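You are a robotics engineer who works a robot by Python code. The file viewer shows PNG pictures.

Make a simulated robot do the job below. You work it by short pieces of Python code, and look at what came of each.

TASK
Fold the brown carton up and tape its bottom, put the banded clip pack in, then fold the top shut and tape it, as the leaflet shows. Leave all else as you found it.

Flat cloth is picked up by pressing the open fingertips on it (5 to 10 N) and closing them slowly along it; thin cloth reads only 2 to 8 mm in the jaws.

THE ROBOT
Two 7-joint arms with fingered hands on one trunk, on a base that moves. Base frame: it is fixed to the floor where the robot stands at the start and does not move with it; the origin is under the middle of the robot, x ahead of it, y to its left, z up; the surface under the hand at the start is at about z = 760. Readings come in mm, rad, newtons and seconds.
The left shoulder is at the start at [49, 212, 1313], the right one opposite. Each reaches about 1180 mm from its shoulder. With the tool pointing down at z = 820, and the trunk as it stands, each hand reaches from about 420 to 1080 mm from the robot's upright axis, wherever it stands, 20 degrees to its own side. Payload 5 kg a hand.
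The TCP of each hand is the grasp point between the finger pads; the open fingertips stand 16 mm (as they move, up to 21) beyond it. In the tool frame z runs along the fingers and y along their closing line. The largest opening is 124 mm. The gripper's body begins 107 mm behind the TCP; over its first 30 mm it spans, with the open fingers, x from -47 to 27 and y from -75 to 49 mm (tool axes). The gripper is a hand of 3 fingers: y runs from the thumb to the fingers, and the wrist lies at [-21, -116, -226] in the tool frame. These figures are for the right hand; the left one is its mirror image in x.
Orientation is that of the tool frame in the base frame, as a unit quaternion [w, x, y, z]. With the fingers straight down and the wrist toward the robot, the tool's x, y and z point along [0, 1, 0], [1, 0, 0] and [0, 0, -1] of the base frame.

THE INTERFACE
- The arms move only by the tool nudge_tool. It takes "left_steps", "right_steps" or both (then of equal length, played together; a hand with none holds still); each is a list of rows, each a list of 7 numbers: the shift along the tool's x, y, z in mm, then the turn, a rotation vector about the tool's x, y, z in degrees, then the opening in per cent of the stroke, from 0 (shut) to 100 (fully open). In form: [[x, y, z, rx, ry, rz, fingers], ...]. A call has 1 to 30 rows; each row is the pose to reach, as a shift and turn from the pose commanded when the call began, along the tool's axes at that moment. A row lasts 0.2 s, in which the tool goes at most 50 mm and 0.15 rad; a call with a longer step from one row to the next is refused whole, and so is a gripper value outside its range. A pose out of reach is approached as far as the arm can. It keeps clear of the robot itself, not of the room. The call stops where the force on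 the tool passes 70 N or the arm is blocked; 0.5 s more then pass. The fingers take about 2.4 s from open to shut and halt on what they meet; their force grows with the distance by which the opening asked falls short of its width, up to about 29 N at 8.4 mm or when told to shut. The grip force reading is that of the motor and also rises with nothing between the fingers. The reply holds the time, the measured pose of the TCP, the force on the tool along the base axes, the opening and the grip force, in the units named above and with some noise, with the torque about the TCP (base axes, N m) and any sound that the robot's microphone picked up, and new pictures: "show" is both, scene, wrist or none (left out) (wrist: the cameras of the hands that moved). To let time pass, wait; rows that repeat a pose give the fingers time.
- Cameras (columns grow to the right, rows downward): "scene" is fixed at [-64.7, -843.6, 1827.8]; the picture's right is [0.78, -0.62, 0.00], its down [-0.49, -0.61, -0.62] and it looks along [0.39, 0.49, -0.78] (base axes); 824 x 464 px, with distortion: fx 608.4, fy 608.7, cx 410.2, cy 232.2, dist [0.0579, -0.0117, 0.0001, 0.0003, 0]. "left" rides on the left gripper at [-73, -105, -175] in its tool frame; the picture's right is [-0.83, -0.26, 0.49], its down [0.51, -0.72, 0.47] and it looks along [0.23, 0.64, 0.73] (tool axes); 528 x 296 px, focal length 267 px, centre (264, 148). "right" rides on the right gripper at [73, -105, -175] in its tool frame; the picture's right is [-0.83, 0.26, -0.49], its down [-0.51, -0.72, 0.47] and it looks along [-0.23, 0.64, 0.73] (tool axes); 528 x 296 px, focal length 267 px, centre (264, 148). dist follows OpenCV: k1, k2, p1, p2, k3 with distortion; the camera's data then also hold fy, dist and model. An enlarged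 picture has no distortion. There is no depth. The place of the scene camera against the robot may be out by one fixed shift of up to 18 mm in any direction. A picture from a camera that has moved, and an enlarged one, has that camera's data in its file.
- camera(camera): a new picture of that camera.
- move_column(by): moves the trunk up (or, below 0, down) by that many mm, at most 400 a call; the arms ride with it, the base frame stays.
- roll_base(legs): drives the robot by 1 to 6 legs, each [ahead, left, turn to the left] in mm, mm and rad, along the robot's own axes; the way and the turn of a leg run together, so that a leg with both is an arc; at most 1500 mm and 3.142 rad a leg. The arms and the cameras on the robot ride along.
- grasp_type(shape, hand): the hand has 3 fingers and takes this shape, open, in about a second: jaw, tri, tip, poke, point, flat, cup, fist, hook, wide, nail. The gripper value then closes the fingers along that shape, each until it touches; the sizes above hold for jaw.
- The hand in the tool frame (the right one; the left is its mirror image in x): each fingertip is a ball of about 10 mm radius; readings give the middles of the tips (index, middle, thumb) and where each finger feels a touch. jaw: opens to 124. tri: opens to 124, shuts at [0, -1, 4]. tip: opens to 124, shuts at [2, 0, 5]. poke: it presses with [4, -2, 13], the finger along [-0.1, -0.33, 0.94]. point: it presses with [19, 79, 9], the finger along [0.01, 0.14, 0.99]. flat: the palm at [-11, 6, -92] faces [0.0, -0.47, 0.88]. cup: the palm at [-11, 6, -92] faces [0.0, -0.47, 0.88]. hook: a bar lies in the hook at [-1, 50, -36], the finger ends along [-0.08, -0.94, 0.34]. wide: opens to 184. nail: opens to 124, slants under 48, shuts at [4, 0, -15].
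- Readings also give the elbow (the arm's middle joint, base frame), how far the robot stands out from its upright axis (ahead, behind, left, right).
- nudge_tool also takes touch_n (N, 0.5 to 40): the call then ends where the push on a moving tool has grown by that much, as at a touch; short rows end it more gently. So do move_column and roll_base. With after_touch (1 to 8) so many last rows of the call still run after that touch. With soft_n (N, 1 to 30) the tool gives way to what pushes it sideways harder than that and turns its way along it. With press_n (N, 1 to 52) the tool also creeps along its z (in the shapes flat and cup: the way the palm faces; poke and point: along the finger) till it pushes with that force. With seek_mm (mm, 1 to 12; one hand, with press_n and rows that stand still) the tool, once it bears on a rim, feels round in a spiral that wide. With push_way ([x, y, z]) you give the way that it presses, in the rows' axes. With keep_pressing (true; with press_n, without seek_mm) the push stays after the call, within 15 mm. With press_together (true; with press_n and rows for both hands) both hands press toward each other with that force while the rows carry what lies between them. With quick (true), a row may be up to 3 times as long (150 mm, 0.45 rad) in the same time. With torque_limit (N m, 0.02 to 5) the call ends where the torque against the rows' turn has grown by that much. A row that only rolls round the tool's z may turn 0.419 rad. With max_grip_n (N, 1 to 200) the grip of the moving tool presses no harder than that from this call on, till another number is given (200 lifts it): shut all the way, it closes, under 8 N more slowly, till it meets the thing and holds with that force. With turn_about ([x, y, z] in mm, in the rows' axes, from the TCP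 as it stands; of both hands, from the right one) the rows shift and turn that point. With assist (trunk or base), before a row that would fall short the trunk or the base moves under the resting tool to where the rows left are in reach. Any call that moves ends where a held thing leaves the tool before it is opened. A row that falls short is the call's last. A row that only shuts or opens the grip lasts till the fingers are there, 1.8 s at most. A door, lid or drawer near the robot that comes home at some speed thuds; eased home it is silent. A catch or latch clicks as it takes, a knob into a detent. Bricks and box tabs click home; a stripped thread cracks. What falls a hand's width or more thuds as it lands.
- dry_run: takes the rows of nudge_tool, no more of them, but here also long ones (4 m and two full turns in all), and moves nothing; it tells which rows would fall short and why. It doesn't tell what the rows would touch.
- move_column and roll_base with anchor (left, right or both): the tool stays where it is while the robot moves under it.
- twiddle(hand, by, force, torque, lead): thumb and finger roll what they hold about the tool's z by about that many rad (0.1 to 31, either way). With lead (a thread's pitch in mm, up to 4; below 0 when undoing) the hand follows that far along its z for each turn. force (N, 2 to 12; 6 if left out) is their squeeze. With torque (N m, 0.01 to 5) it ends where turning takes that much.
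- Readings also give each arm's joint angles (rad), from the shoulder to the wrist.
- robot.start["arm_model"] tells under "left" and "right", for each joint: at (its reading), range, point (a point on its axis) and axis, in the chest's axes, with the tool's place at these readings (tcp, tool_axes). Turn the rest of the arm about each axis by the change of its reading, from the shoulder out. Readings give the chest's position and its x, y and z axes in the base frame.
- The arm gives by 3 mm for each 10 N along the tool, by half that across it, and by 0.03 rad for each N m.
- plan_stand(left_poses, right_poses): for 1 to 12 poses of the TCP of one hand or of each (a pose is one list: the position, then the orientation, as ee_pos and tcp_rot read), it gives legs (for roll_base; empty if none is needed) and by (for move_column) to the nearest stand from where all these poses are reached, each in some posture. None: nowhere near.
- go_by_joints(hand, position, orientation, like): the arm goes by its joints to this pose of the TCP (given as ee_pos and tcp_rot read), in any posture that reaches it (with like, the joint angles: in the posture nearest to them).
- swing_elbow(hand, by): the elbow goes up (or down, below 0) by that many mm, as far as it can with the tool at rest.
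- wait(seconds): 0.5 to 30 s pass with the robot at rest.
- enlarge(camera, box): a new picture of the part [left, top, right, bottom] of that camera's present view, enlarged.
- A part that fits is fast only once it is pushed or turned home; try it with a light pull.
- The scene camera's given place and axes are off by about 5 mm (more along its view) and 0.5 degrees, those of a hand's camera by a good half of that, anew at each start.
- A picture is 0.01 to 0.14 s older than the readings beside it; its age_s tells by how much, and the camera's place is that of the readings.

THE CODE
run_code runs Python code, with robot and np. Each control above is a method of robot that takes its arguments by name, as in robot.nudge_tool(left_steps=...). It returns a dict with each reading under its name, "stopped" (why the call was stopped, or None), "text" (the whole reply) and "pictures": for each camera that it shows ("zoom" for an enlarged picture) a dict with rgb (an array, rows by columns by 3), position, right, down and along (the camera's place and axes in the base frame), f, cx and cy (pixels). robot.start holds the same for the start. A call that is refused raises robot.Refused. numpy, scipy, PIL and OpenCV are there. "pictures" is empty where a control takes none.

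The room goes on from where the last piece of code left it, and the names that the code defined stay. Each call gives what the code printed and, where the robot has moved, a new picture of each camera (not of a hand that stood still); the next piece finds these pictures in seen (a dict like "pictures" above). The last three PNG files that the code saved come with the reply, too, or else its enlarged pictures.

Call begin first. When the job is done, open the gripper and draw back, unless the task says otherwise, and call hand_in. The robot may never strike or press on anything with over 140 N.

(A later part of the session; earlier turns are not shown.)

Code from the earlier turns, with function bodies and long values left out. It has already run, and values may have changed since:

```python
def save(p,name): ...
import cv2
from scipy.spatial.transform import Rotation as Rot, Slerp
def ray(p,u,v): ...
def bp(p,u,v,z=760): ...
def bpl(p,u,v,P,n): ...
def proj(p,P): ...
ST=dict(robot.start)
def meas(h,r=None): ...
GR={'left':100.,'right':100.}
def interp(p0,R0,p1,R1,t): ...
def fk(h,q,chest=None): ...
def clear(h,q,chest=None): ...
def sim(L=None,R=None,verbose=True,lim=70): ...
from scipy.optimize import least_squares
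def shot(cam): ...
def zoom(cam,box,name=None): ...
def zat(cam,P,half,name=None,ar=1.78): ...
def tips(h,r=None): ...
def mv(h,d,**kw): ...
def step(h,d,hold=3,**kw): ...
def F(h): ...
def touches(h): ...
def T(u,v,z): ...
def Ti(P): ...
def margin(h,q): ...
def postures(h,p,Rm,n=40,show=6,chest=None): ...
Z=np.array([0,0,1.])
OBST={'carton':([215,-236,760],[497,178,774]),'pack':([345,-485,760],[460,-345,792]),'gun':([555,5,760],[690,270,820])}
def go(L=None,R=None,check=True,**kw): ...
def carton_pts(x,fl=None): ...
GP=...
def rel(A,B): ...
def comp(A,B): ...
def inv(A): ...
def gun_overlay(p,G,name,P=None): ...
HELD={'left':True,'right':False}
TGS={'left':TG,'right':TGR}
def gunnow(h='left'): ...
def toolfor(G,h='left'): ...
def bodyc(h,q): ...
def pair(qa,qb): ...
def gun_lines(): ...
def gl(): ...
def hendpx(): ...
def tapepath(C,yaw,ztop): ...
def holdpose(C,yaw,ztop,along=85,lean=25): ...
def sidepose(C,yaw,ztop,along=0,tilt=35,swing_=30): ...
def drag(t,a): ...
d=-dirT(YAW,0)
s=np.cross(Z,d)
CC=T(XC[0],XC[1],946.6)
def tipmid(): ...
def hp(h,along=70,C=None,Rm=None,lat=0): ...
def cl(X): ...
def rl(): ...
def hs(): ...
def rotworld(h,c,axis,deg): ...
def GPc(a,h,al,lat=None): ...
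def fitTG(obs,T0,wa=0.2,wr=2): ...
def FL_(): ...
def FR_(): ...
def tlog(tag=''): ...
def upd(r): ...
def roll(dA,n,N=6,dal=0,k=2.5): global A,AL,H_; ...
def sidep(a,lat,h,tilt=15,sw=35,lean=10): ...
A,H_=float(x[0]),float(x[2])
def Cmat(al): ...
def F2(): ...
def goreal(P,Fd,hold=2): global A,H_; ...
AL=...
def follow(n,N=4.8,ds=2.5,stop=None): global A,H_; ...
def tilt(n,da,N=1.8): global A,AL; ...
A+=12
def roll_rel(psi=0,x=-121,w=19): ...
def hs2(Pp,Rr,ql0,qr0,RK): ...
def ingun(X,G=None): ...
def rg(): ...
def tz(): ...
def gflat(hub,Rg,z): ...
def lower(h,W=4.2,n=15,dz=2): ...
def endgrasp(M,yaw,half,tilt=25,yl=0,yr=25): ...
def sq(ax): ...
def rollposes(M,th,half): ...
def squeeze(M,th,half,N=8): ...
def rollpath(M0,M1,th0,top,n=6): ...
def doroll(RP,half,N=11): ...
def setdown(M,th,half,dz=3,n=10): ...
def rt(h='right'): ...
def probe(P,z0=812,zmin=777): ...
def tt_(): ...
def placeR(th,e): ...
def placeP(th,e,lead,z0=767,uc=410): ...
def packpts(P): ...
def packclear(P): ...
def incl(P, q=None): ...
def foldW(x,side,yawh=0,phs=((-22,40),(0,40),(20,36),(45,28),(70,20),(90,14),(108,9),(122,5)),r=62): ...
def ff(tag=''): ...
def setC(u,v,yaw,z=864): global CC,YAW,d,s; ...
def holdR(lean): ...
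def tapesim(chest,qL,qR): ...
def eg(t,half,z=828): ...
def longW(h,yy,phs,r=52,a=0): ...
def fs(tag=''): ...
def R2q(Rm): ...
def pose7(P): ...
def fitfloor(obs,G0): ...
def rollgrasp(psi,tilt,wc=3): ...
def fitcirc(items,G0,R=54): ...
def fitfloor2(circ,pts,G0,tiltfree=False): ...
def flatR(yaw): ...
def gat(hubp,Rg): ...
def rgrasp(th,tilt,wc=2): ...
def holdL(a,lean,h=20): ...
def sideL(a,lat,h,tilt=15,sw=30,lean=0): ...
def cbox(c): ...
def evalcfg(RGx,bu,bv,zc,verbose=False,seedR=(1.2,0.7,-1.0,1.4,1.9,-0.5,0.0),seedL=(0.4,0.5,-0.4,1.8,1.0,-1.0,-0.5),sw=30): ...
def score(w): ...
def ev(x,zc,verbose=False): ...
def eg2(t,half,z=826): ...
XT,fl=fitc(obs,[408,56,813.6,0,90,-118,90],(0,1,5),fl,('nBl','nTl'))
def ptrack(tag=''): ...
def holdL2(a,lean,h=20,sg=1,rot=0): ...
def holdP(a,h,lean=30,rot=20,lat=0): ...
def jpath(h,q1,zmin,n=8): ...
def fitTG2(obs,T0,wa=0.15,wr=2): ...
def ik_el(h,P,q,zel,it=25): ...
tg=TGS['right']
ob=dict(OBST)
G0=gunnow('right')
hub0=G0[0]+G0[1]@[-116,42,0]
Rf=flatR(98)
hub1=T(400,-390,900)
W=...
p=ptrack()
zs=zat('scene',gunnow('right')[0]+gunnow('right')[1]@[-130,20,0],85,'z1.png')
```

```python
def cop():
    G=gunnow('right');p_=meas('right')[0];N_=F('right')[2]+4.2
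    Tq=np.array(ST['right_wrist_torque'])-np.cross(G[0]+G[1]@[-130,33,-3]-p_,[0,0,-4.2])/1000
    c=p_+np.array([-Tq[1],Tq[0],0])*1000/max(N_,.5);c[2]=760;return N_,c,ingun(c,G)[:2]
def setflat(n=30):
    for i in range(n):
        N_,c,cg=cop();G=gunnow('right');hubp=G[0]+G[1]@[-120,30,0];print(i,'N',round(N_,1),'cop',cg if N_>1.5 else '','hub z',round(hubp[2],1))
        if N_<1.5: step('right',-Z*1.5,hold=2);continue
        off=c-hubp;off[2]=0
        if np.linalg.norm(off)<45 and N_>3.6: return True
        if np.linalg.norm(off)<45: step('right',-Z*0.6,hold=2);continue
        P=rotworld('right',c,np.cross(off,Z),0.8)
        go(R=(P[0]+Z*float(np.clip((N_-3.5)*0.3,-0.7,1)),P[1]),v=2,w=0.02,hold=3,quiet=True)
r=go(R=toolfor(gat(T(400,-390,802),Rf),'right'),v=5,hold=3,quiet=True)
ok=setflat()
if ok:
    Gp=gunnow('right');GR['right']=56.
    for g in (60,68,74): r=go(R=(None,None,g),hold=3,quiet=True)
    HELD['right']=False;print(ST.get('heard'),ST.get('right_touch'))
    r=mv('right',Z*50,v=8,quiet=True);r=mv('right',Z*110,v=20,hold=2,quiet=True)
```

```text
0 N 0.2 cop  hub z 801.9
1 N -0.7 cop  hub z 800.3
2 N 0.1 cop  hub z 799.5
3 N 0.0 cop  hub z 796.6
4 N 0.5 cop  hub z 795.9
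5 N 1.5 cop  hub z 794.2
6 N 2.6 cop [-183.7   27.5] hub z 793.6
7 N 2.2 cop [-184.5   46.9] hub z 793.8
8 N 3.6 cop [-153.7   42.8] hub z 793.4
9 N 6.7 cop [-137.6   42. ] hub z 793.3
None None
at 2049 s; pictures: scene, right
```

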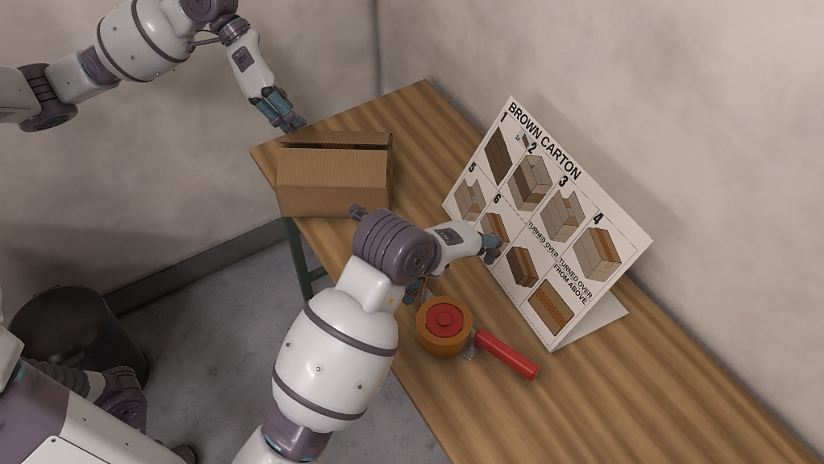

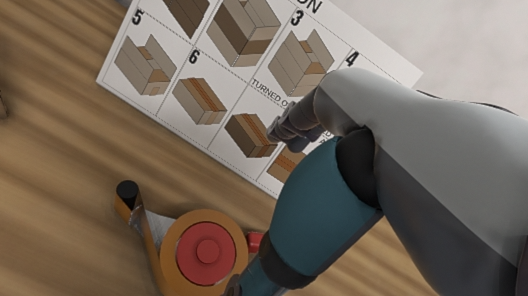

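```python
pr=shot('right');zs=zat('scene',T(420,-430,800),55,'z0.png');zr=zoom('right',[100,165,290,296],'z2.png')
GPARK=gat(T(400,-390,788.7),Rf);RG=rgrasp(85,0,-2);PG=comp(GPARK,RG)
qs=postures('right',*PG,n=60,show=10)
for zel in (1060,1140,1220):
    q,er=ik_el('right',PG,np.array([1.2,0.8,-1.2,1.7,-1.7,0.8,2.8]),zel);print(zel,q.round(2),round(er,1))
```

```text
[0.67, 0.76, -0.56, 1.82, 0.49, -1.13, 0.58] margin 0.69 elbow [-169. -621.  991.] env 75 body 272
[0.9, 0.93, -0.93, 1.82, 0.54, -1.01, 0.82] margin 0.69 elbow [-139. -674. 1072.] env 75 body 308
[1.46, 1.02, -1.66, 1.82, 0.56, -0.83, 1.19] margin 0.69 elbow [ -76. -704. 1196.] env 75 body 341
[1.14, 1.0, -1.25, 1.82, -2.58, 0.92, -2.15] margin 0.28 elbow [-111. -695. 1131.] env 75 body 326
[1.63, 1.0, -1.88, 1.82, -2.59, 0.78, -1.83] margin 0.27 elbow [ -55. -702. 1231.] env 75 body 347
[0.82, 0.88, -0.79, 1.82, -2.61, 1.05, -2.4] margin 0.25 elbow [-150. -660. 1045.] env 75 body 298
[0.54, 0.52, -0.25, 1.82, -2.75, 1.25, -2.84] margin 0.11 elbow [-186. -530.  916.] env 75 body 184
[0.51, 0.13, 0.1, 1.82, 0.2, -1.37, -0.11] margin 0.53 elbow [-169. -368.  859.] env 75 body 22
[2.05, 0.81, -2.5, 1.82, -2.72, 0.61, -1.35] margin 0.07 elbow [  23. -657. 1343.] env 75 body 357
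[0.69, -0.36, 0.58, 1.82, -0.11, -1.4, -0.68] margin 0.04 elbow [ -80. -159.  903.] env 75 body -7
1060 [ 0.75  0.95 -0.68  1.52 -1.67  0.67  2.84] 218.8
1140 [ 0.67  0.84 -0.5   1.54 -1.89  0.8   2.98] 187.0
1220 [ 0.67  0.84 -0.5   1.54 -1.89  0.8   2.98] 187.0
at 2049 s; pictures: z0.png, z2.png
```

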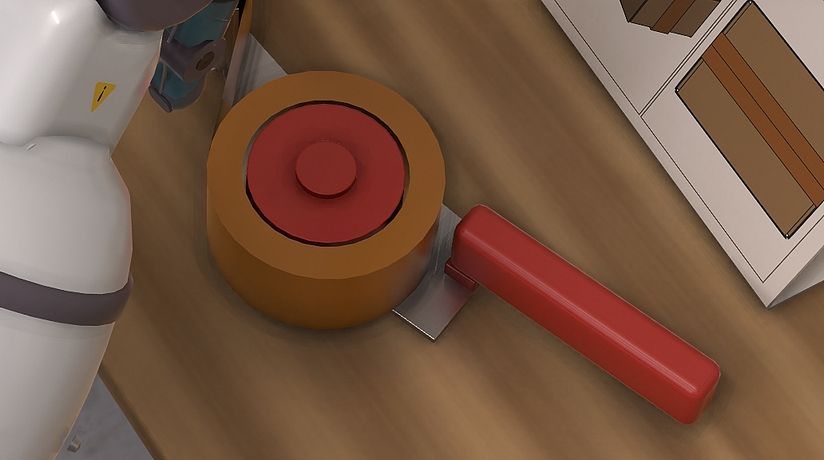

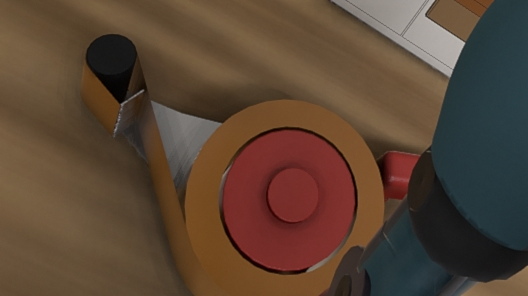

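```python
GPARK=fitfloor([(zs,'face',326,173),(zs,(-299,-16,17),705,388),(zr,'rol',111,54),(zr,'face',290,200)],GPARK)
def rgrasp0(th,wc):
    R_=rgrasp(th,0,wc);return (R_[0]+R_[1]@[1.5,0,0],R_[1])
RG=rgrasp0(85,0);PG=comp(GPARK,RG)
r=go(R=(PG[0]+Z*55,PG[1],76),v=15,w=0.06,quiet=True)
r=go(R=(PG[0],PG[1],76),v=4,hold=2,touch_n=5,quiet=True);print(ingun(tips('right'),GPARK).tolist(),F('right').round(1),ST.get('right_touch'))
if not r['stopped']:
    r=go(R=(None,None,64),hold=3,quiet=True)
    r=go(R=(None,None,0),hold=7,quiet=True);rt();print(ingun(tips('right'),GPARK).tolist(),[None if t is None else ingun(t,GPARK).tolist() for t in touches('right')])
    TGS['right']=rel(meas('right'),GPARK);HELD['right']=True
    p=ptrack('on table')
    r=mv('right',[0,0,15],v=3,hold=3,quiet=True);rt();p=ptrack('up')
    upd(robot.wait(seconds=15));p=ptrack('15 s')
    zr1=zoom('right',[100,60,340,296]);gun_overlay(zr1,gunnow('right'),'o2.png')
```

```text
[-2.1  2.3  0.1] [1.1 2.1 1.6 0.6]
[[-111.3, -34.4, 2.3], [-135.4, -37.5, 4.9], [-105.4, 119.9, 6.8]] [-0.4 -0.  -0.1] None
w 108.7 g 28.9 F [-0.9  0.3  1.6] T [-0.1, 0.1, -0.1] tips [[457.0, -372.0, 789.0], [461.0, -396.0, 790.0], [336.0, -388.0, 789.0]] touch [[451.0, -374.0, 814.0], [453.0, -395.0, 789.0], [348.0, -387.0, 815.0]]
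[[-108.6, -18.4, -0.1], [-132.9, -19.6, 1.6], [-107.5, 103.0, 0.1]] [[-109.6, -12.7, 25.5], [-130.8, -11.7, 0.0], [-107.7, 90.8, 26.1]]
on table roller blob top-left [223, 24, 75, 90, 4332] [[7.5, 52.9, -19.5], [-13.6, 53.6, 6.1], [0.4, -50.3, -20.4]] 108.7 28.9
w 110.3 g 29.0 F [ 0.  -0.2 -3.9] T [0.09, 0.06, 0.0] tips [[457.0, -372.0, 804.0], [461.0, -396.0, 804.0], [335.0, -388.0, 804.0]] touch [[451.0, -372.0, 829.0], [453.0, -396.0, 804.0], [348.0, -388.0, 828.0]]
up roller blob top-left [228, 16, 74, 89, 4294] [[9.3, 53.3, -19.8], [-14.2, 54.3, 5.8], [-0.3, -50.1, -18.4]] 110.3 29.0
15 s roller blob top-left [228, 18, 75, 89, 4332] [[8.2, 50.5, -18.7], [-14.5, 53.0, 6.3], [-0.4, -50.9, -19.4]] 117.8 28.8
at 2076 s; pictures: scene, right, o2.png
```

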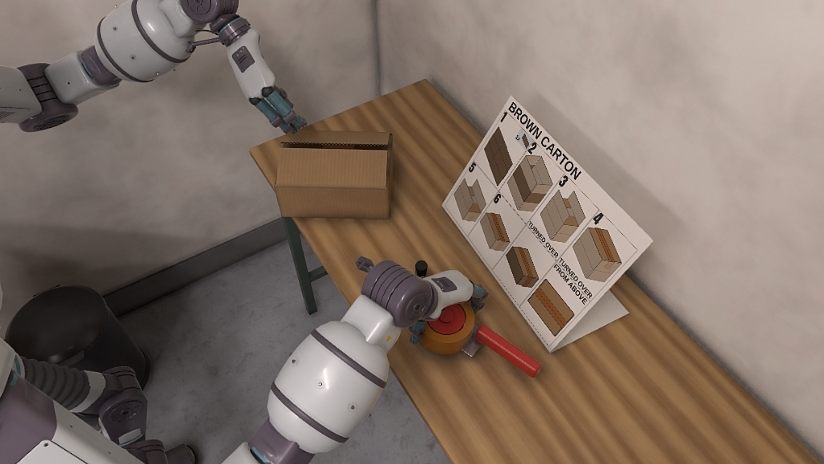

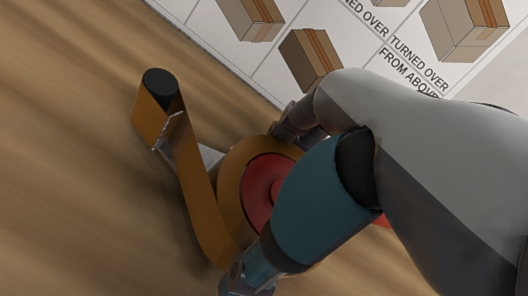

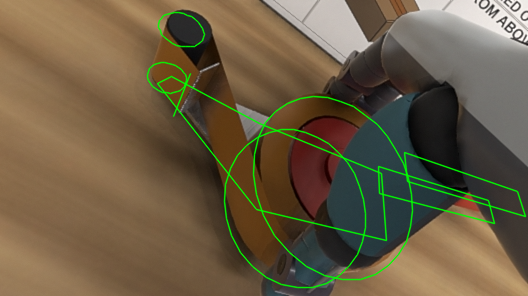

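```python
r=mv('right',[0,0,130],v=12,hold=1,quiet=True)
Pn=toolfor(gat(T(450,-230,990),GPc(0,0,85,0)[1]),'right')
qn,er=ik_el('right',Pn,np.array([1.05,0.45,-0.93,1.49,-0.75,0.88,0.13]),1030);print(qn.round(2),er,ST['right_joint angles'])
q0=np.array(ST['right_joint angles']);Qp=[]
for t in np.linspace(0,1,15)[1:]:
    q=q0+(qn-q0)*t;p_,Rm,pts,_=fk('right',q);c=clear('right',q);G=comp((p_,Rm),TGS['right']);Qp.append(q)
    print(q.round(2),Ti(p_).round(),Ti(G[1][:,0]).round(2),Ti(G[1][:,2]).round(2),{k:(round(x[0]),x[1]) for k,x in c.items() if x[0]<100},pair(ST['left_joint angles'],q)[0])
```

```text
[ 0.96  0.71 -0.69  1.37 -0.67  1.29 -0.01] 0.0015336905606325283 [0.677, 0.52, -0.175, 1.993, 0.461, -1.555, 0.304]
[ 0.7   0.53 -0.21  1.95  0.38 -1.35  0.28] [ 450. -391.  952.] [-0.16  0.99 -0.07] [-0.18  0.04  0.98] {'leaf': (99, 'handle')} 329
[ 0.72  0.55 -0.25  1.9   0.3  -1.15  0.26] [ 497. -395.  972.] [-0.17  0.97 -0.15] [-0.36  0.08  0.93] {'leaf': (79, 'handle')} 337
[ 0.74  0.56 -0.29  1.86  0.22 -0.95  0.24] [ 537. -397.  996.] [-0.18  0.95 -0.25] [-0.52  0.12  0.84] {'leaf': (69, 'roll')} 342
[ 0.76  0.58 -0.32  1.82  0.14 -0.74  0.21] [ 568. -393. 1022.] [-0.18  0.92 -0.36] [-0.67  0.15  0.73] {'leaf': (54, 'roll')} 349
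[ 0.78  0.59 -0.36  1.77  0.06 -0.54  0.19] [ 591. -384. 1049.] [-0.18  0.86 -0.47] [-0.79  0.15  0.59] {'leaf': (47, 'roll')} 357
[ 0.8   0.6  -0.4   1.73 -0.02 -0.34  0.17] [ 606. -369. 1073.] [-0.17  0.8  -0.58] [-0.89  0.13  0.44] {'leaf': (47, 'roll')} 367
[ 0.82  0.62 -0.43  1.68 -0.1  -0.13  0.15] [ 611. -349. 1091.] [-0.16  0.71 -0.68] [-0.95  0.07  0.29] {'leaf': (54, 'roll')} 367
[ 0.84  0.63 -0.47  1.64 -0.18  0.07  0.13] [ 608. -325. 1103.] [-0.13  0.62 -0.78] [-0.99 -0.02  0.16] {'leaf': (65, 'roll')} 349
[ 0.86  0.64 -0.51  1.6  -0.26  0.27  0.1 ] [ 596. -298. 1106.] [-0.1   0.51 -0.85] [-0.99 -0.14  0.04] {'leaf': (78, 'roll')} 326
[ 0.88  0.66 -0.54  1.55 -0.34  0.48  0.08] [ 578. -272. 1098.] [-0.07  0.4  -0.92] [-0.96 -0.28 -0.05] {'leaf': (92, 'roll')} 300
[ 0.9   0.67 -0.58  1.51 -0.43  0.68  0.06] [ 552. -251. 1081.] [-0.03  0.28 -0.96] [-0.9  -0.43 -0.09] {} 277
[ 0.92  0.69 -0.62  1.46 -0.51  0.88  0.04] [ 521. -235. 1056.] [ 0.    0.16 -0.99] [-0.81 -0.58 -0.1 ] {'carton': (89, 'roller')} 262
[ 0.94  0.7  -0.65  1.42 -0.59  1.08  0.01] [ 485. -229. 1023.] [ 0.04  0.05 -1.  ] [-0.69 -0.72 -0.07] {'carton': (85, 'roller')} 243
[ 0.96  0.71 -0.69  1.37 -0.67  1.29 -0.01] [ 446. -234.  986.] [ 0.07 -0.05 -1.  ] [-0.55 -0.84 -0.  ] {'table': (93, 'roller')} 238
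at 2078 s; pictures: scene, right
```

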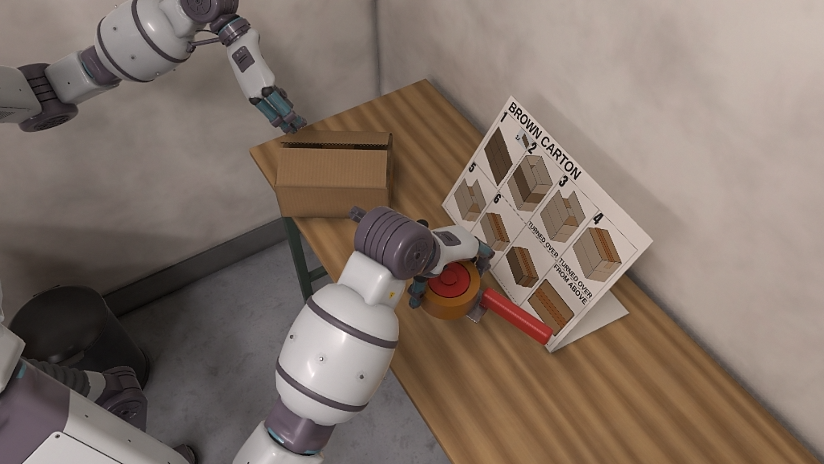

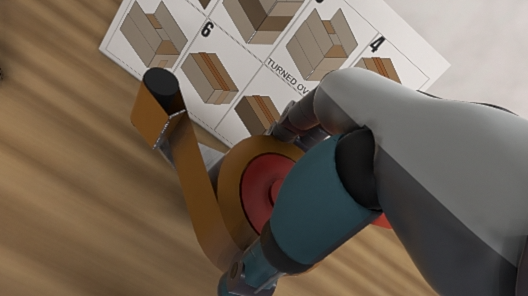

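```python
Qp=[];mn=1e9
for t in np.linspace(0,1,15)[1:]:
    q=q0+(qn-q0)*t+np.sin(np.pi*t)*np.array([-0.2,0,0,0.3,0,0,0]);p_,Rm,pts,_=fk('right',q);c=clear('right',q);Qp.append(q);mn=min(mn,c['leaf'][0],c['table'][0],c['carton'][0],bodyc('right',q))
    print(q.round(2),Ti(p_).round(),round(bodyc('right',q)),{k:(round(x[0]),x[1]) for k,x in c.items() if x[0]<120},pair(ST['left_joint angles'],q)[0])
if mn>60:
    for q in Qp:
        P=fk('right',q);r=go(R=P[:2],v=12,w=0.06,quiet=True,check=False)
        qa=np.array(ST['right_joint angles']);dz=P[2][3][2]-ST['right_elbow'][2];print(qa.round(2),round(dz),ST['right_grip_force'])
        if r['stopped'] or np.abs(qa-q).max()>0.7: break
    p=ptrack('nose down');print(F('right').round(1))
```

```text
[ 0.65  0.53 -0.21  2.02  0.38 -1.35  0.28] [ 427. -372.  951.] 196 {'leaf': (113, 'handle')} 302
[ 0.63  0.55 -0.25  2.03  0.3  -1.15  0.26] [ 450. -355.  970.] 199 {'leaf': (111, 'handle')} 289
[ 0.61  0.56 -0.29  2.05  0.22 -0.95  0.24] [ 467. -335.  994.] 202 {} 272
[ 0.6   0.58 -0.32  2.05  0.14 -0.74  0.21] [ 478. -312. 1020.] 206 {} 252
[ 0.6   0.59 -0.36  2.04  0.06 -0.54  0.19] [ 483. -287. 1046.] 207 {} 232
[ 0.6   0.6  -0.4   2.02 -0.02 -0.34  0.17] [ 484. -262. 1068.] 210 {} 212
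[ 0.62  0.62 -0.43  1.98 -0.1  -0.13  0.15] [ 481. -237. 1086.] 215 {} 193
[ 0.64  0.63 -0.47  1.93 -0.18  0.07  0.13] [ 476. -215. 1095.] 225 {} 176
[ 0.68  0.64 -0.51  1.87 -0.26  0.27  0.1 ] [ 470. -197. 1096.] 232 {'carton': (109, 'roller')} 163
[ 0.72  0.66 -0.54  1.79 -0.34  0.48  0.08] [ 465. -185. 1087.] 239 {'carton': (89, 'roller')} 158
[ 0.78  0.67 -0.58  1.69 -0.43  0.68  0.06] [ 460. -181. 1070.] 247 {'carton': (63, 'roller')} 164
[ 0.83  0.69 -0.62  1.59 -0.51  0.88  0.04] [ 456. -187. 1045.] 256 {'carton': (43, 'roller')} 185
[ 0.9   0.7  -0.65  1.49 -0.59  1.08  0.01] [ 452. -205. 1016.] 266 {'carton': (59, 'roller')} 210
[ 0.96  0.71 -0.69  1.37 -0.67  1.29 -0.01] [ 446. -234.  986.] 276 {'table': (93, 'roller'), 'carton': (105, 'roller')} 238
at 2078 s; pictures: none, as the robot has not moved
```

```python
for q in Qp:
    P=fk('right',q);r=go(R=P[:2],v=12,w=0.06,quiet=True,check=False)
    qa=np.array(ST['right_joint angles']);dz=P[2][3][2]-ST['right_elbow'][2];print(qa.round(2),round(dz),ST['right_grip_force'])
    if r['stopped'] or np.abs(qa-q).max()>0.7: break
p=ptrack('nose down');print(F('right').round(1))
upd(robot.wait(seconds=15));p=ptrack('15 s');save(p,'t1.png')
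```

```text
[ 0.64  0.51 -0.2   2.02  0.37 -1.35  0.26] 5 29.0
[ 0.62  0.5  -0.22  2.04  0.28 -1.16  0.22] 12 28.9
[ 0.59  0.5  -0.24  2.05  0.23 -0.95  0.16] 13 29.5
[ 0.58  0.5  -0.26  2.05  0.17 -0.76  0.11] 19 29.0
[ 0.57  0.52 -0.3   2.04  0.13 -0.55  0.04] 21 29.2
[ 0.58  0.55 -0.34  2.02  0.11 -0.34 -0.01] 16 28.5
[ 0.6   0.58 -0.4   1.98  0.08 -0.13 -0.06] 8 29.2
[ 0.64  0.63 -0.48  1.94  0.04  0.07 -0.11] -2 29.2
[ 0.71  0.69 -0.57  1.87 -0.    0.26 -0.13] -17 29.2
[ 0.79  0.73 -0.67  1.78 -0.08  0.46 -0.14] -26 28.8
[ 0.87  0.76 -0.76  1.69 -0.16  0.64 -0.15] -36 28.9
[ 0.95  0.78 -0.84  1.59 -0.26  0.83 -0.15] -44 28.6
[ 1.04  0.8  -0.93  1.49 -0.34  1.01 -0.15] -53 29.2
[ 1.11  0.81 -0.99  1.38 -0.44  1.2  -0.15] -51 29.0
nose down roller blob top-left [240, 4, 77, 106, 5373] [[7.3, 51.4, 5.7], [-13.9, 52.9, 6.7], [-0.3, -50.7, -18.7]] 110.2 29.0
[ 0.2  0.2 -4. ]
15 s roller blob top-left [241, 2, 77, 106, 5361] [[8.4, 52.0, 5.5], [-13.9, 52.5, 7.2], [1.1, -50.8, -17.9]] 110.4 28.7
at 2111 s; pictures: scene, right, t1.png
```

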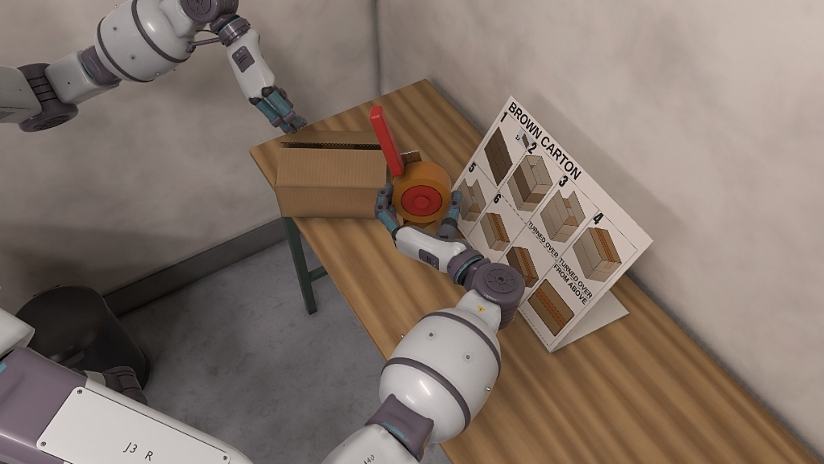

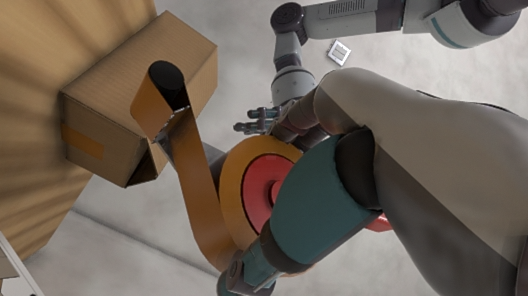

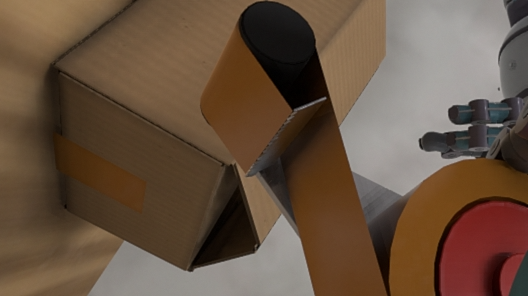

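```python
M=meas('right');G=gunnow('right')
zs=zat('scene',G[0]+G[1]@[-160,20,0],75,'z1.png');zr=zoom('right',[110,50,350,296],'z2.png')
pl=shot('left');print(proj(pl,[G[0],G[0]+G[1]@[-299,-16,0]]));save(pl,'l.png')
```

```text
[[250.553 132.079]
 [ 78.687  69.666]]
at 2111 s; pictures: z1.png, z2.png, l.png
```

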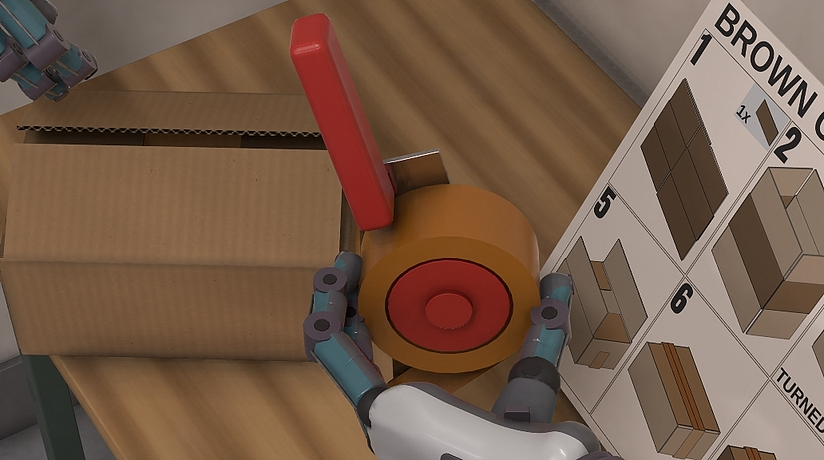

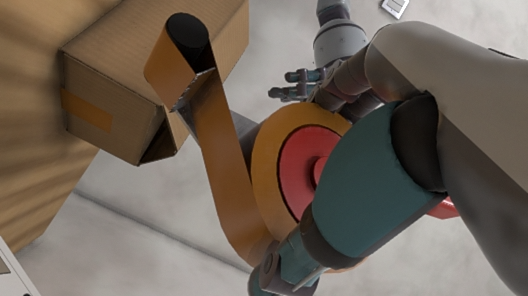

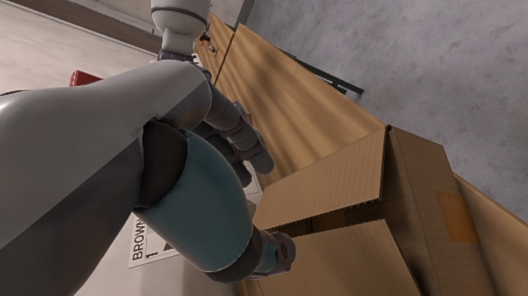

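```python
def fitTG3(obs,circ,T0,wa=0.1,wr=1):
    a=np.array([-116,42,10.])
    def G(y): Rr=Rot.from_rotvec(y[3:]).as_matrix()@T0[1];return (T0[0]+T0[1]@a+y[:3]-Rr@a,Rr)
    def f(y):
        r=[]
        for M,p,k,u,v in obs:
            g=comp(M,G(y));o,dd=ray(p,u,v);r+=list(np.cross(dd,g[0]+g[1]@np.array(GP[k] if isinstance(k,str) else k,float)-o))
        for M,p,u,v in circ:
            g=comp(M,G(y));X=(bpl(p,u,v,g[0]+g[1][:,2]*25,g[1][:,2])-g[0])@g[1];r.append(0.6*(np.hypot(X[0]+116,X[1]-42)-54))
        return r+list(wa*y[:3])+list(y[3:]*wr)
    s_=least_squares(f,np.zeros(6));g=G(s_.x);n=3*len(obs)
    print('roller shift',(T0[1].T@(g[0]-T0[0])).round(1),'hub',(T0[1].T@s_.x[:3]).round(1),'rot',np.degrees(T0[1].T@s_.x[3:]).round(1),'res',np.linalg.norm(s_.fun[:n].reshape(-1,3),axis=1).round(1),s_.fun[n:-6].round(1));return g
ow=[(M,p,'rol',277,33),(M,p,'teeth',293,110),(M,p,'teethb',246,176),(M,zr,'rol',187,30)]
cw=[(M,zr,*x) for x in((251,170),(262,127),(297,102),(258,218))]
os_=[(M,zs,'face',449,305),(M,zs,'hend',311,32),(M,zs,'prear',439,152)]
T0=TGS['right']
fitTG3(ow,cw,T0);fitTG3(os_,[],T0,0.3);Tn=fitTG3(ow+os_,cw,T0)
TGS['right']=Tn;G=gunnow('right');print(ingun(tips('right'),G).tolist(),[ingun(t,G).tolist() for t in touches('right')])
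gun_overlay(zr,G,'o2.png',carton_pts(XT,fl));gun_overlay(zs,G,'o0.png',carton_pts(XT,fl))
```

```text
roller shift [-1.  -3.4  8.1] hub [-1.  -2.3 -4.5] rot [-1.6 -5.6 -0.5] res [0.4 0.9 0.2 0.2] [-0.2  0.   0.6  0.7]
roller shift [4.3 1.  8.8] hub [ 2.6 -2.9 -2. ] rot [ 2.9 -6.3  1.8] res [4.2 0.5 4.8] []
roller shift [-0.5 -1.9  9.2] hub [-1.3 -2.9 -1. ] rot [-0.4 -4.9  0.5] res [1.2 1.2 0.6 0.9 2.7 2.1 6.3] [ 0.8  0.1 -0.4  2.4]
[[-108.7, -14.6, -0.0], [-133.0, -14.8, 1.0], [-104.8, 106.1, 1.5]] [[-108.7, -9.0, 0.6], [-131.0, -7.4, 0.8], [-104.0, 93.9, 24.1]]
at 2111 s; pictures: o2.png, o0.png
```

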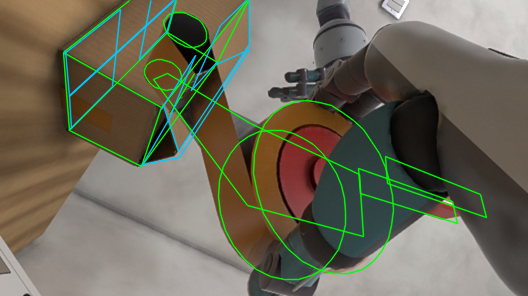

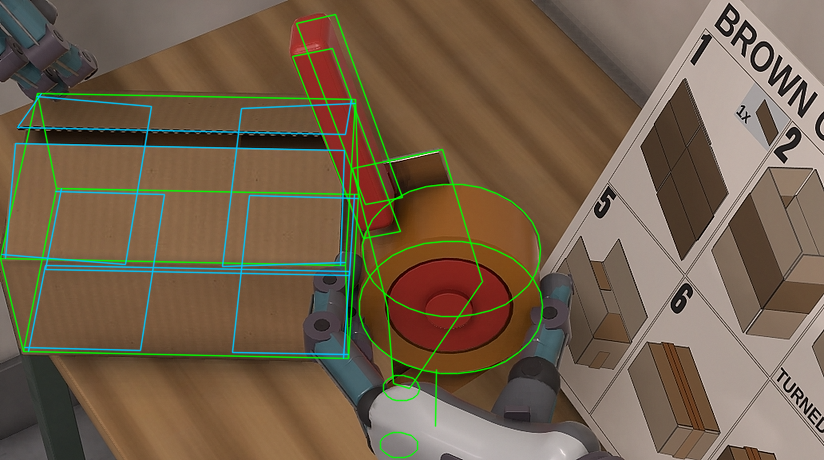

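```python
def FLh(): f=F('left');return np.array([f@d,f@s,f[2]])
def ll(tag=''): print(tag,'tips',cl(tips('left')).tolist(),'F',FLh().round(1),'w',ST['left_width'],ST['left_grip_force'],[None if t is None else cl(t).tolist() for t in (touches('left') or [])])
PH0=holdP(78,0);OBST.pop('carton',None)
def hpl(h): return (PH0[0]+Z*h,PH0[1])
r=go(L=hpl(55),v=12,hold=2,quiet=True);ll()
for HH in (46,40,35,30,26,22,19,16,14,12,10,8):
    r=go(L=hpl(HH),v=4,hold=2,quiet=True);ll(HH)
    if r['stopped'] or FLh()[2]>15 or abs(FLh()[1])>5: break
print(clear('left',ST['left_joint angles'])['wallL'])
```

```text
tips [[68.7, 35.5, 55.2], [49.0, 27.0, 67.2], [86.9, -36.1, 55.1]] F [0.7 0.1 0. ] w 51.8 0.0 []
46 tips [[68.9, 36.0, 46.4], [49.2, 27.6, 58.4], [87.1, -35.5, 46.3]] F [0.4 0.2 0.1] w 51.8 0.0 []
40 tips [[67.9, 36.2, 39.9], [48.2, 27.7, 51.9], [86.1, -35.4, 39.8]] F [-0.1  0.6  0. ] w 51.8 0.0 []
35 tips [[68.3, 35.1, 34.9], [48.6, 26.7, 46.9], [87.1, -35.2, 36.4]] F [0.1 0.2 1. ] w 51.7 0.0 [None, None, [86.7, -40.5, 21.2]]
30 tips [[68.6, 36.8, 30.5], [49.0, 28.9, 42.0], [86.6, -34.0, 31.4]] F [-0.3 -0.   3.2] w 51.7 0.0 [[67.7, 39.0, 18.1], None, [85.8, -38.7, 16.0]]
26 tips [[68.9, 36.2, 26.6], [50.1, 28.5, 39.1], [87.3, -34.9, 27.7]] F [0.1 0.2 4.4] w 49.3 0.0 [[66.5, 38.7, 14.4], None, [87.4, -40.1, 12.9]]
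22 tips [[67.2, 36.7, 22.6], [48.1, 29.3, 34.4], [85.6, -33.8, 22.8]] F [-0.9  0.3  5.3] w 51.8 0.1 [[66.0, 38.6, 11.2], None, [85.9, -38.1, 9.8]]
19 tips [[68.6, 35.6, 21.4], [48.1, 27.7, 33.7], [86.1, -32.9, 22.7]] F [-0.3  0.4  5.9] w 51.9 0.1 [[66.4, 37.7, 9.7], None, [84.7, -39.1, 8.8]]
16 tips [[69.6, 36.2, 19.3], [49.7, 28.6, 31.4], [87.5, -34.7, 21.0]] F [-0.8 -0.3  6.6] w 51.4 0.1 [[68.3, 38.6, 7.2], None, [87.1, -37.9, 6.5]]
14 tips [[69.7, 35.1, 16.3], [49.8, 27.4, 28.4], [87.8, -35.8, 18.0]] F [-0.3  0.   7.4] w 52.4 0.0 [[67.5, 37.4, 5.9], None, [87.2, -38.6, 2.7]]
12 tips [[70.4, 36.0, 16.8], [50.5, 28.1, 28.5], [88.5, -35.1, 18.1]] F [-1.6 -0.   7.7] w 52.8 0.1 [[67.9, 39.0, 4.5], None, [87.9, -39.6, 3.1]]
10 tips [[70.5, 36.1, 13.5], [50.2, 28.0, 25.6], [87.5, -35.3, 14.7]] F [-1.1  0.1  8.5] w 51.6 0.1 [[67.9, 38.2, 1.8], None, [87.9, -38.7, -0.1]]
8 tips [[69.3, 36.9, 13.0], [49.9, 29.3, 25.7], [88.7, -34.2, 14.0]] F [-0.2  0.1 10.7] w 52.6 0.2 [[67.3, 38.8, 2.1], None, [86.7, -39.4, 1.9]]
(np.float64(118.54483645488335), 'elbow')
at 2123 s; pictures: scene, left
```

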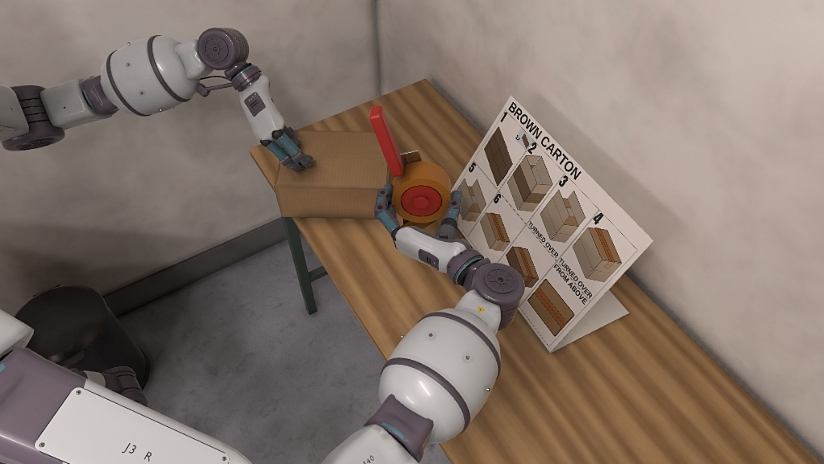

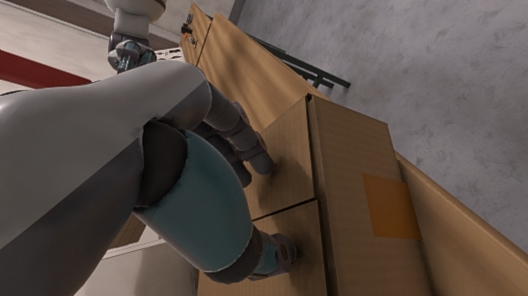

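```python
HH=6.5;r=go(L=hpl(HH),v=2,hold=3,quiet=True);ll(HH)
zs=zoom('scene',[262,110,412,230],'z1.png');zr=zoom('right',[40,60,220,210],'z2.png');zl=zoom('left',[230,80,440,296],'z3.png')
```

```text
6.5 tips [[69.6, 36.5, 12.8], [50.2, 28.9, 25.4], [87.3, -34.2, 14.2]] F [ 0.5 -0.1 12.8] w 51.4 0.1 [[66.2, 39.0, 1.1], None, [86.2, -39.4, 1.3]]
at 2124 s; pictures: scene, z1.png, z2.png, z3.png
```

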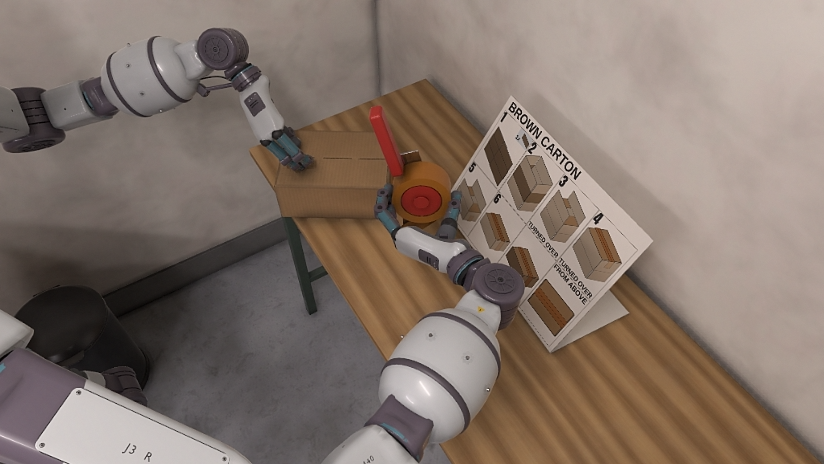

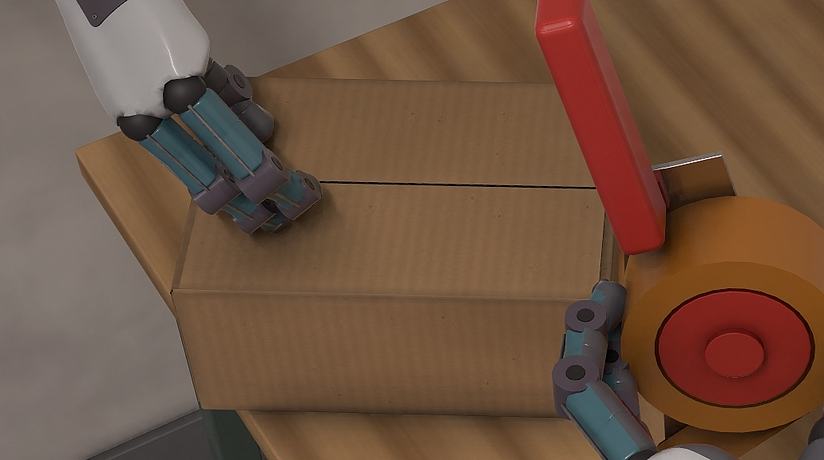

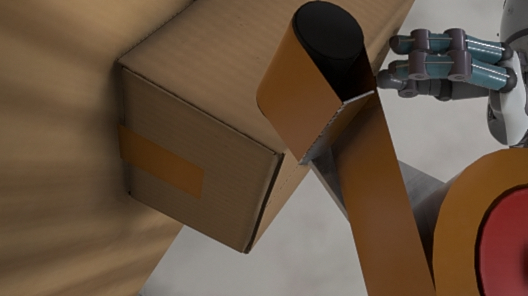

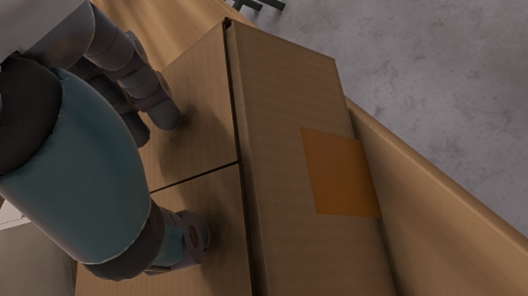

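```python
print('scene seam',[cl(bp(zs,*x,866.5)).tolist() for x in((323,182),(595,188))],'edges',[cl(bp(zs,*x,866.5)).tolist() for x in((400,80),(400,294),(175,290),(601,280))])
print('left seam',[cl(bp(zl,*x,866.5)).tolist() for x in((150,193),(238,163))],'corner',cl(bp(zl,227,20,866)))
Pw=CC-d*121.5
print('far wall tape',[cl(bpl(zr,*x,Pw,d)).tolist() for x in((203,169),(202,198),(119,124),(120,158))],'corners',[cl(bpl(zr,*x,Pw,d)).tolist() for x in((278,154),(245,252),(120,63),(129,196))])
Pw=CC+d*121.5
print('near wall tape',[cl(bpl(zl,*x,Pw,d)).tolist() for x in((300,128),(317,213),(360,140),(381,218))])
SEAM=0.
W=[toolfor(GPc(-190,50,90),'right'),toolfor(GPc(-160,-5,94),'right'),toolfor(GPc(-152,-40,94),'right')]
Q=sim(R=W,lim=100);print(pair(ST['left_joint angles'],Q['right'][-1]))
```

```text
scene seam [[47.0, 1.3, 2.5], [-110.0, 1.7, 2.5]] edges [[11.5, -86.2, 2.5], [-6.3, 87.4, 2.5], [118.5, 87.9, 2.5], [-117.0, 73.7, 2.5]]
left seam [[22.5, -7.7, 2.5], [116.7, -9.2, 2.5]] corner [120.9  77.9   2. ]
far wall tape [[-121.5, 20.1, -47.5], [-121.5, -23.8, -45.6], [-121.5, 19.9, -105.3], [-121.5, -28.5, -107.5]] corners [[-121.5, 87.6, -3.6], [-121.5, -81.6, -4.5], [-121.5, 89.5, -100.6], [-121.5, -87.6, -103.6]]
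near wall tape [[121.5, 16.0, -44.8], [121.5, -32.2, -44.9], [121.5, 17.3, -103.5], [121.5, -32.5, -103.4]]
right rows 14 err 0.4 q [ 1.25  0.28 -1.01  0.71 -0.41  1.35 -0.24] elbow [  87. -436. 1050.] {'table': (43, 'cam', 13), 'leaf': (22, 'cam', 13)}
(179, 'tip', 'tip')
at 2124 s; pictures: none, as the robot has not moved
```

```python
SEAM=1.5
def FG(): f=F('right')+[0,0,4.15];return np.array([f@d,f@s,f[2]])
def F2(): f=FG();return np.array([f[0],f[2]])
def gogun(**kw):
    kw.setdefault('hold',2);kw.setdefault('v',3);kw.setdefault('w',0.03)
    return go(R=toolfor(GPc(A,H_,AL),'right'),quiet=True,**kw)
def blob():
    p=zoom('right',[120,40,220,140]);im=np.asarray(p['rgb']).astype(float)
    g=im.mean(2);m=((g<62)&(np.abs(im[...,0]-im[...,2])<12)).astype('uint8')
    m=cv2.morphologyEx(m,cv2.MORPH_OPEN,np.ones((9,9),'uint8'));n,lab,st,cen=cv2.connectedComponentsWithStats(m)
    if n<2: return None
    k=1+np.argmax(st[1:,4]);return st[k][:4].tolist()
def tlog(tag='',b=False):
    G=gunnow('right');al=np.degrees(np.arctan2(-G[1][2,0],-G[1][:,0]@d))
    print(tag,'rol',cl(G[0]),'al',round(al,1),'FG',FG().round(1),'FL',FLh().round(1),'T',(G[1].T@np.array(ST['right_wrist_torque'])).round(2),ST['right_grip_force'],ST.get('heard') or '',blob() if b else '')
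W=[toolfor(GPc(-165,45,90),'right'),toolfor(GPc(-148,10,93),'right'),toolfor(GPc(-144,-38,93),'right')]
Q=sim(R=W,lim=100)
r=go(R=W[:2],v=10,w=0.05,hold=2,quiet=True);tlog('',True)
r=go(R=W[2],v=4,hold=3,quiet=True,touch_n=4);tlog('',True);A,H_,AL=-144.,-38.,93.
print(clear('right',ST['right_joint angles'])['leaf'])
zr=zoom('right',[60,20,300,230],'z2.png');gun_overlay(zr,gunnow('right'),'o2.png',carton_pts(XT,dict(fl,nBl=90,nTl=90)))
```

```text
right rows 13 err 0.4 q [ 1.23  0.31 -1.02  0.78 -0.42  1.31 -0.23] elbow [  78. -448. 1046.] {'table': (47, 'cam', 12), 'leaf': (31, 'cam', 12)}
 rol [-149.3   -0.2    9. ] al 92.7 FG [-0.1 -0.2 -0.2] FL [-0.6 -0.3 12.4] T [-0.01 -0.05  0.  ] 29.5  [202, 29, 110, 181]
 rol [-143.7   -1.5  -36.5] al 92.7 FG [-0.   0.2  0.1] FL [-0.2 -0.4 12.5] T [-0.01 -0.03  0.03] 29.2  [204, 60, 107, 150]
(np.float64(30.52963303425213), 'cam')
at 2134 s; pictures: scene, right, z2.png, o2.png
```

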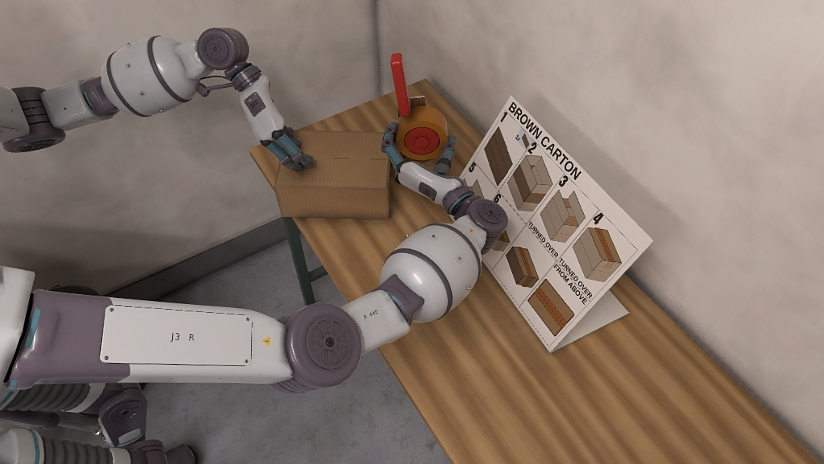

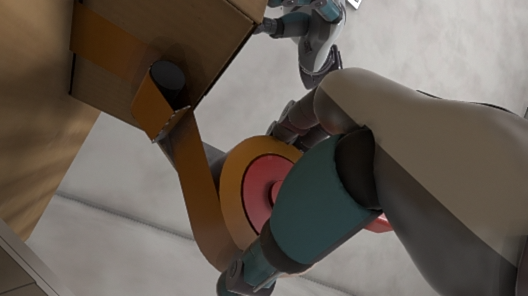

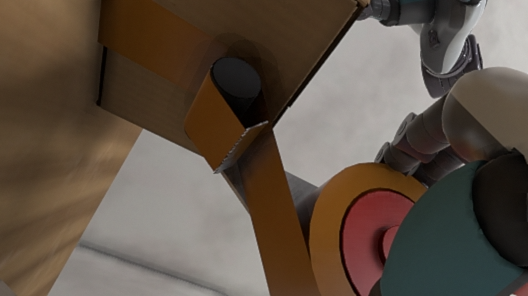

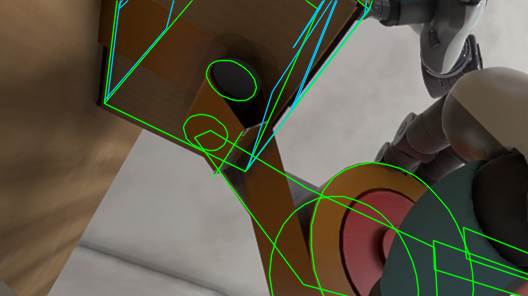

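```python
def rolpx():
    p=zoom('right',[120,40,220,140]);return p
t_a=rolpx();save(t_a,'t1.png')
for i in range(20):
    f=-FG()[0];A+=1.6 if f<0.8 else float(np.clip((5.4-f)*0.5,0.3,1.2))
    r=gogun(hold=3);tlog(round(A,1))
    if -FG()[0]>5.0 or r['stopped'] or abs(FG()[1])>3: break
print(ST['right_touch'],ST['right_width'])
t_b=rolpx();save(t_b,'t2.png')
```

```text
-142.4 rol [-142.7   -0.1  -37.5] al 92.7 FG [0.2 0.2 0.3] FL [-0.6 -1.3 12.1] T [ 0.   -0.03 -0.  ] 28.1  
-140.8 rol [-141.3    0.5  -37.7] al 92.7 FG [ 0.2 -0.1  0.2] FL [ 0.4 -0.8 12.6] T [ 0.01 -0.01  0.09] 29.1  
-139.2 rol [-140.7    0.   -37.3] al 92.7 FG [-0.5  0.3 -0.2] FL [ 0.9 -0.5 13. ] T [ 0.01 -0.05  0.08] 28.9  
-137.6 rol [-136.9   -0.4  -36.6] al 92.7 FG [-0.   0.   0.1] FL [ 0.6 -0.9 12.2] T [-0.01 -0.01  0.03] 28.8  
-136.0 rol [-136.3   -0.7  -37.7] al 92.7 FG [0.  0.1 0.2] FL [ 0.1 -0.4 12.1] T [-0.01 -0.05  0.02] 29.0  
-134.4 rol [-135.4   -1.   -38.6] al 92.7 FG [-0.1 -0.2 -0.2] FL [ 0.6 -0.5 11.9] T [-0.01 -0.01  0.02] 29.2  
-132.8 rol [-132.3   -0.4  -38.2] al 92.6 FG [-1.   0.1  0.2] FL [ 1.3 -0.5 12.6] T [ 0.03 -0.01  0.11] 29.3  
-131.6 rol [-132.2   -0.8  -38.4] al 92.6 FG [-0.5  0.3  0.2] FL [ 0.8  0.1 11.7] T [ 0.03 -0.07  0.14] 29.3  
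-130.0 rol [-132.9   -0.4  -39.6] al 92.4 FG [-1.9 -0.   0.4] FL [ 1.1 -0.4 11.6] T [ 0.02 -0.04  0.23] 29.1  
-128.8 rol [-131.    -0.8  -38.2] al 92.3 FG [-2.6 -0.1  0.1] FL [ 1.7 -0.2 11.6] T [ 0.08 -0.03  0.33] 29.2  
-127.6 rol [-130.8   -0.7  -38.8] al 92.0 FG [-4.4  0.1  0.4] FL [ 1.6 -0.3 12.2] T [ 0.06 -0.05  0.46] 29.2 rip 
-127.1 rol [-131.2   -1.2  -39. ] al 91.9 FG [-4.5  0.4 -0.3] FL [ 0.9  0.2 12. ] T [ 0.05 -0.03  0.56] 28.8  
-126.6 rol [-131.    -1.   -38.8] al 91.8 FG [-4.9  0.4 -0.1] FL [ 1.4 -0.1 12.9] T [ 0.08 -0.07  0.65] 28.9  
-126.3 rol [-131.5   -0.7  -38.9] al 91.5 FG [-5.9 -0.  -0.8] FL [ 1.2  0.2 12.6] T [ 0.05 -0.03  0.66] 29.1  
[[6.9, 50.4, 5.5], [-13.7, 52.4, 7.1], [1.3, -52.0, -18.1]] 109.5
at 2149 s; pictures: scene, right, t1.png, t2.png
```

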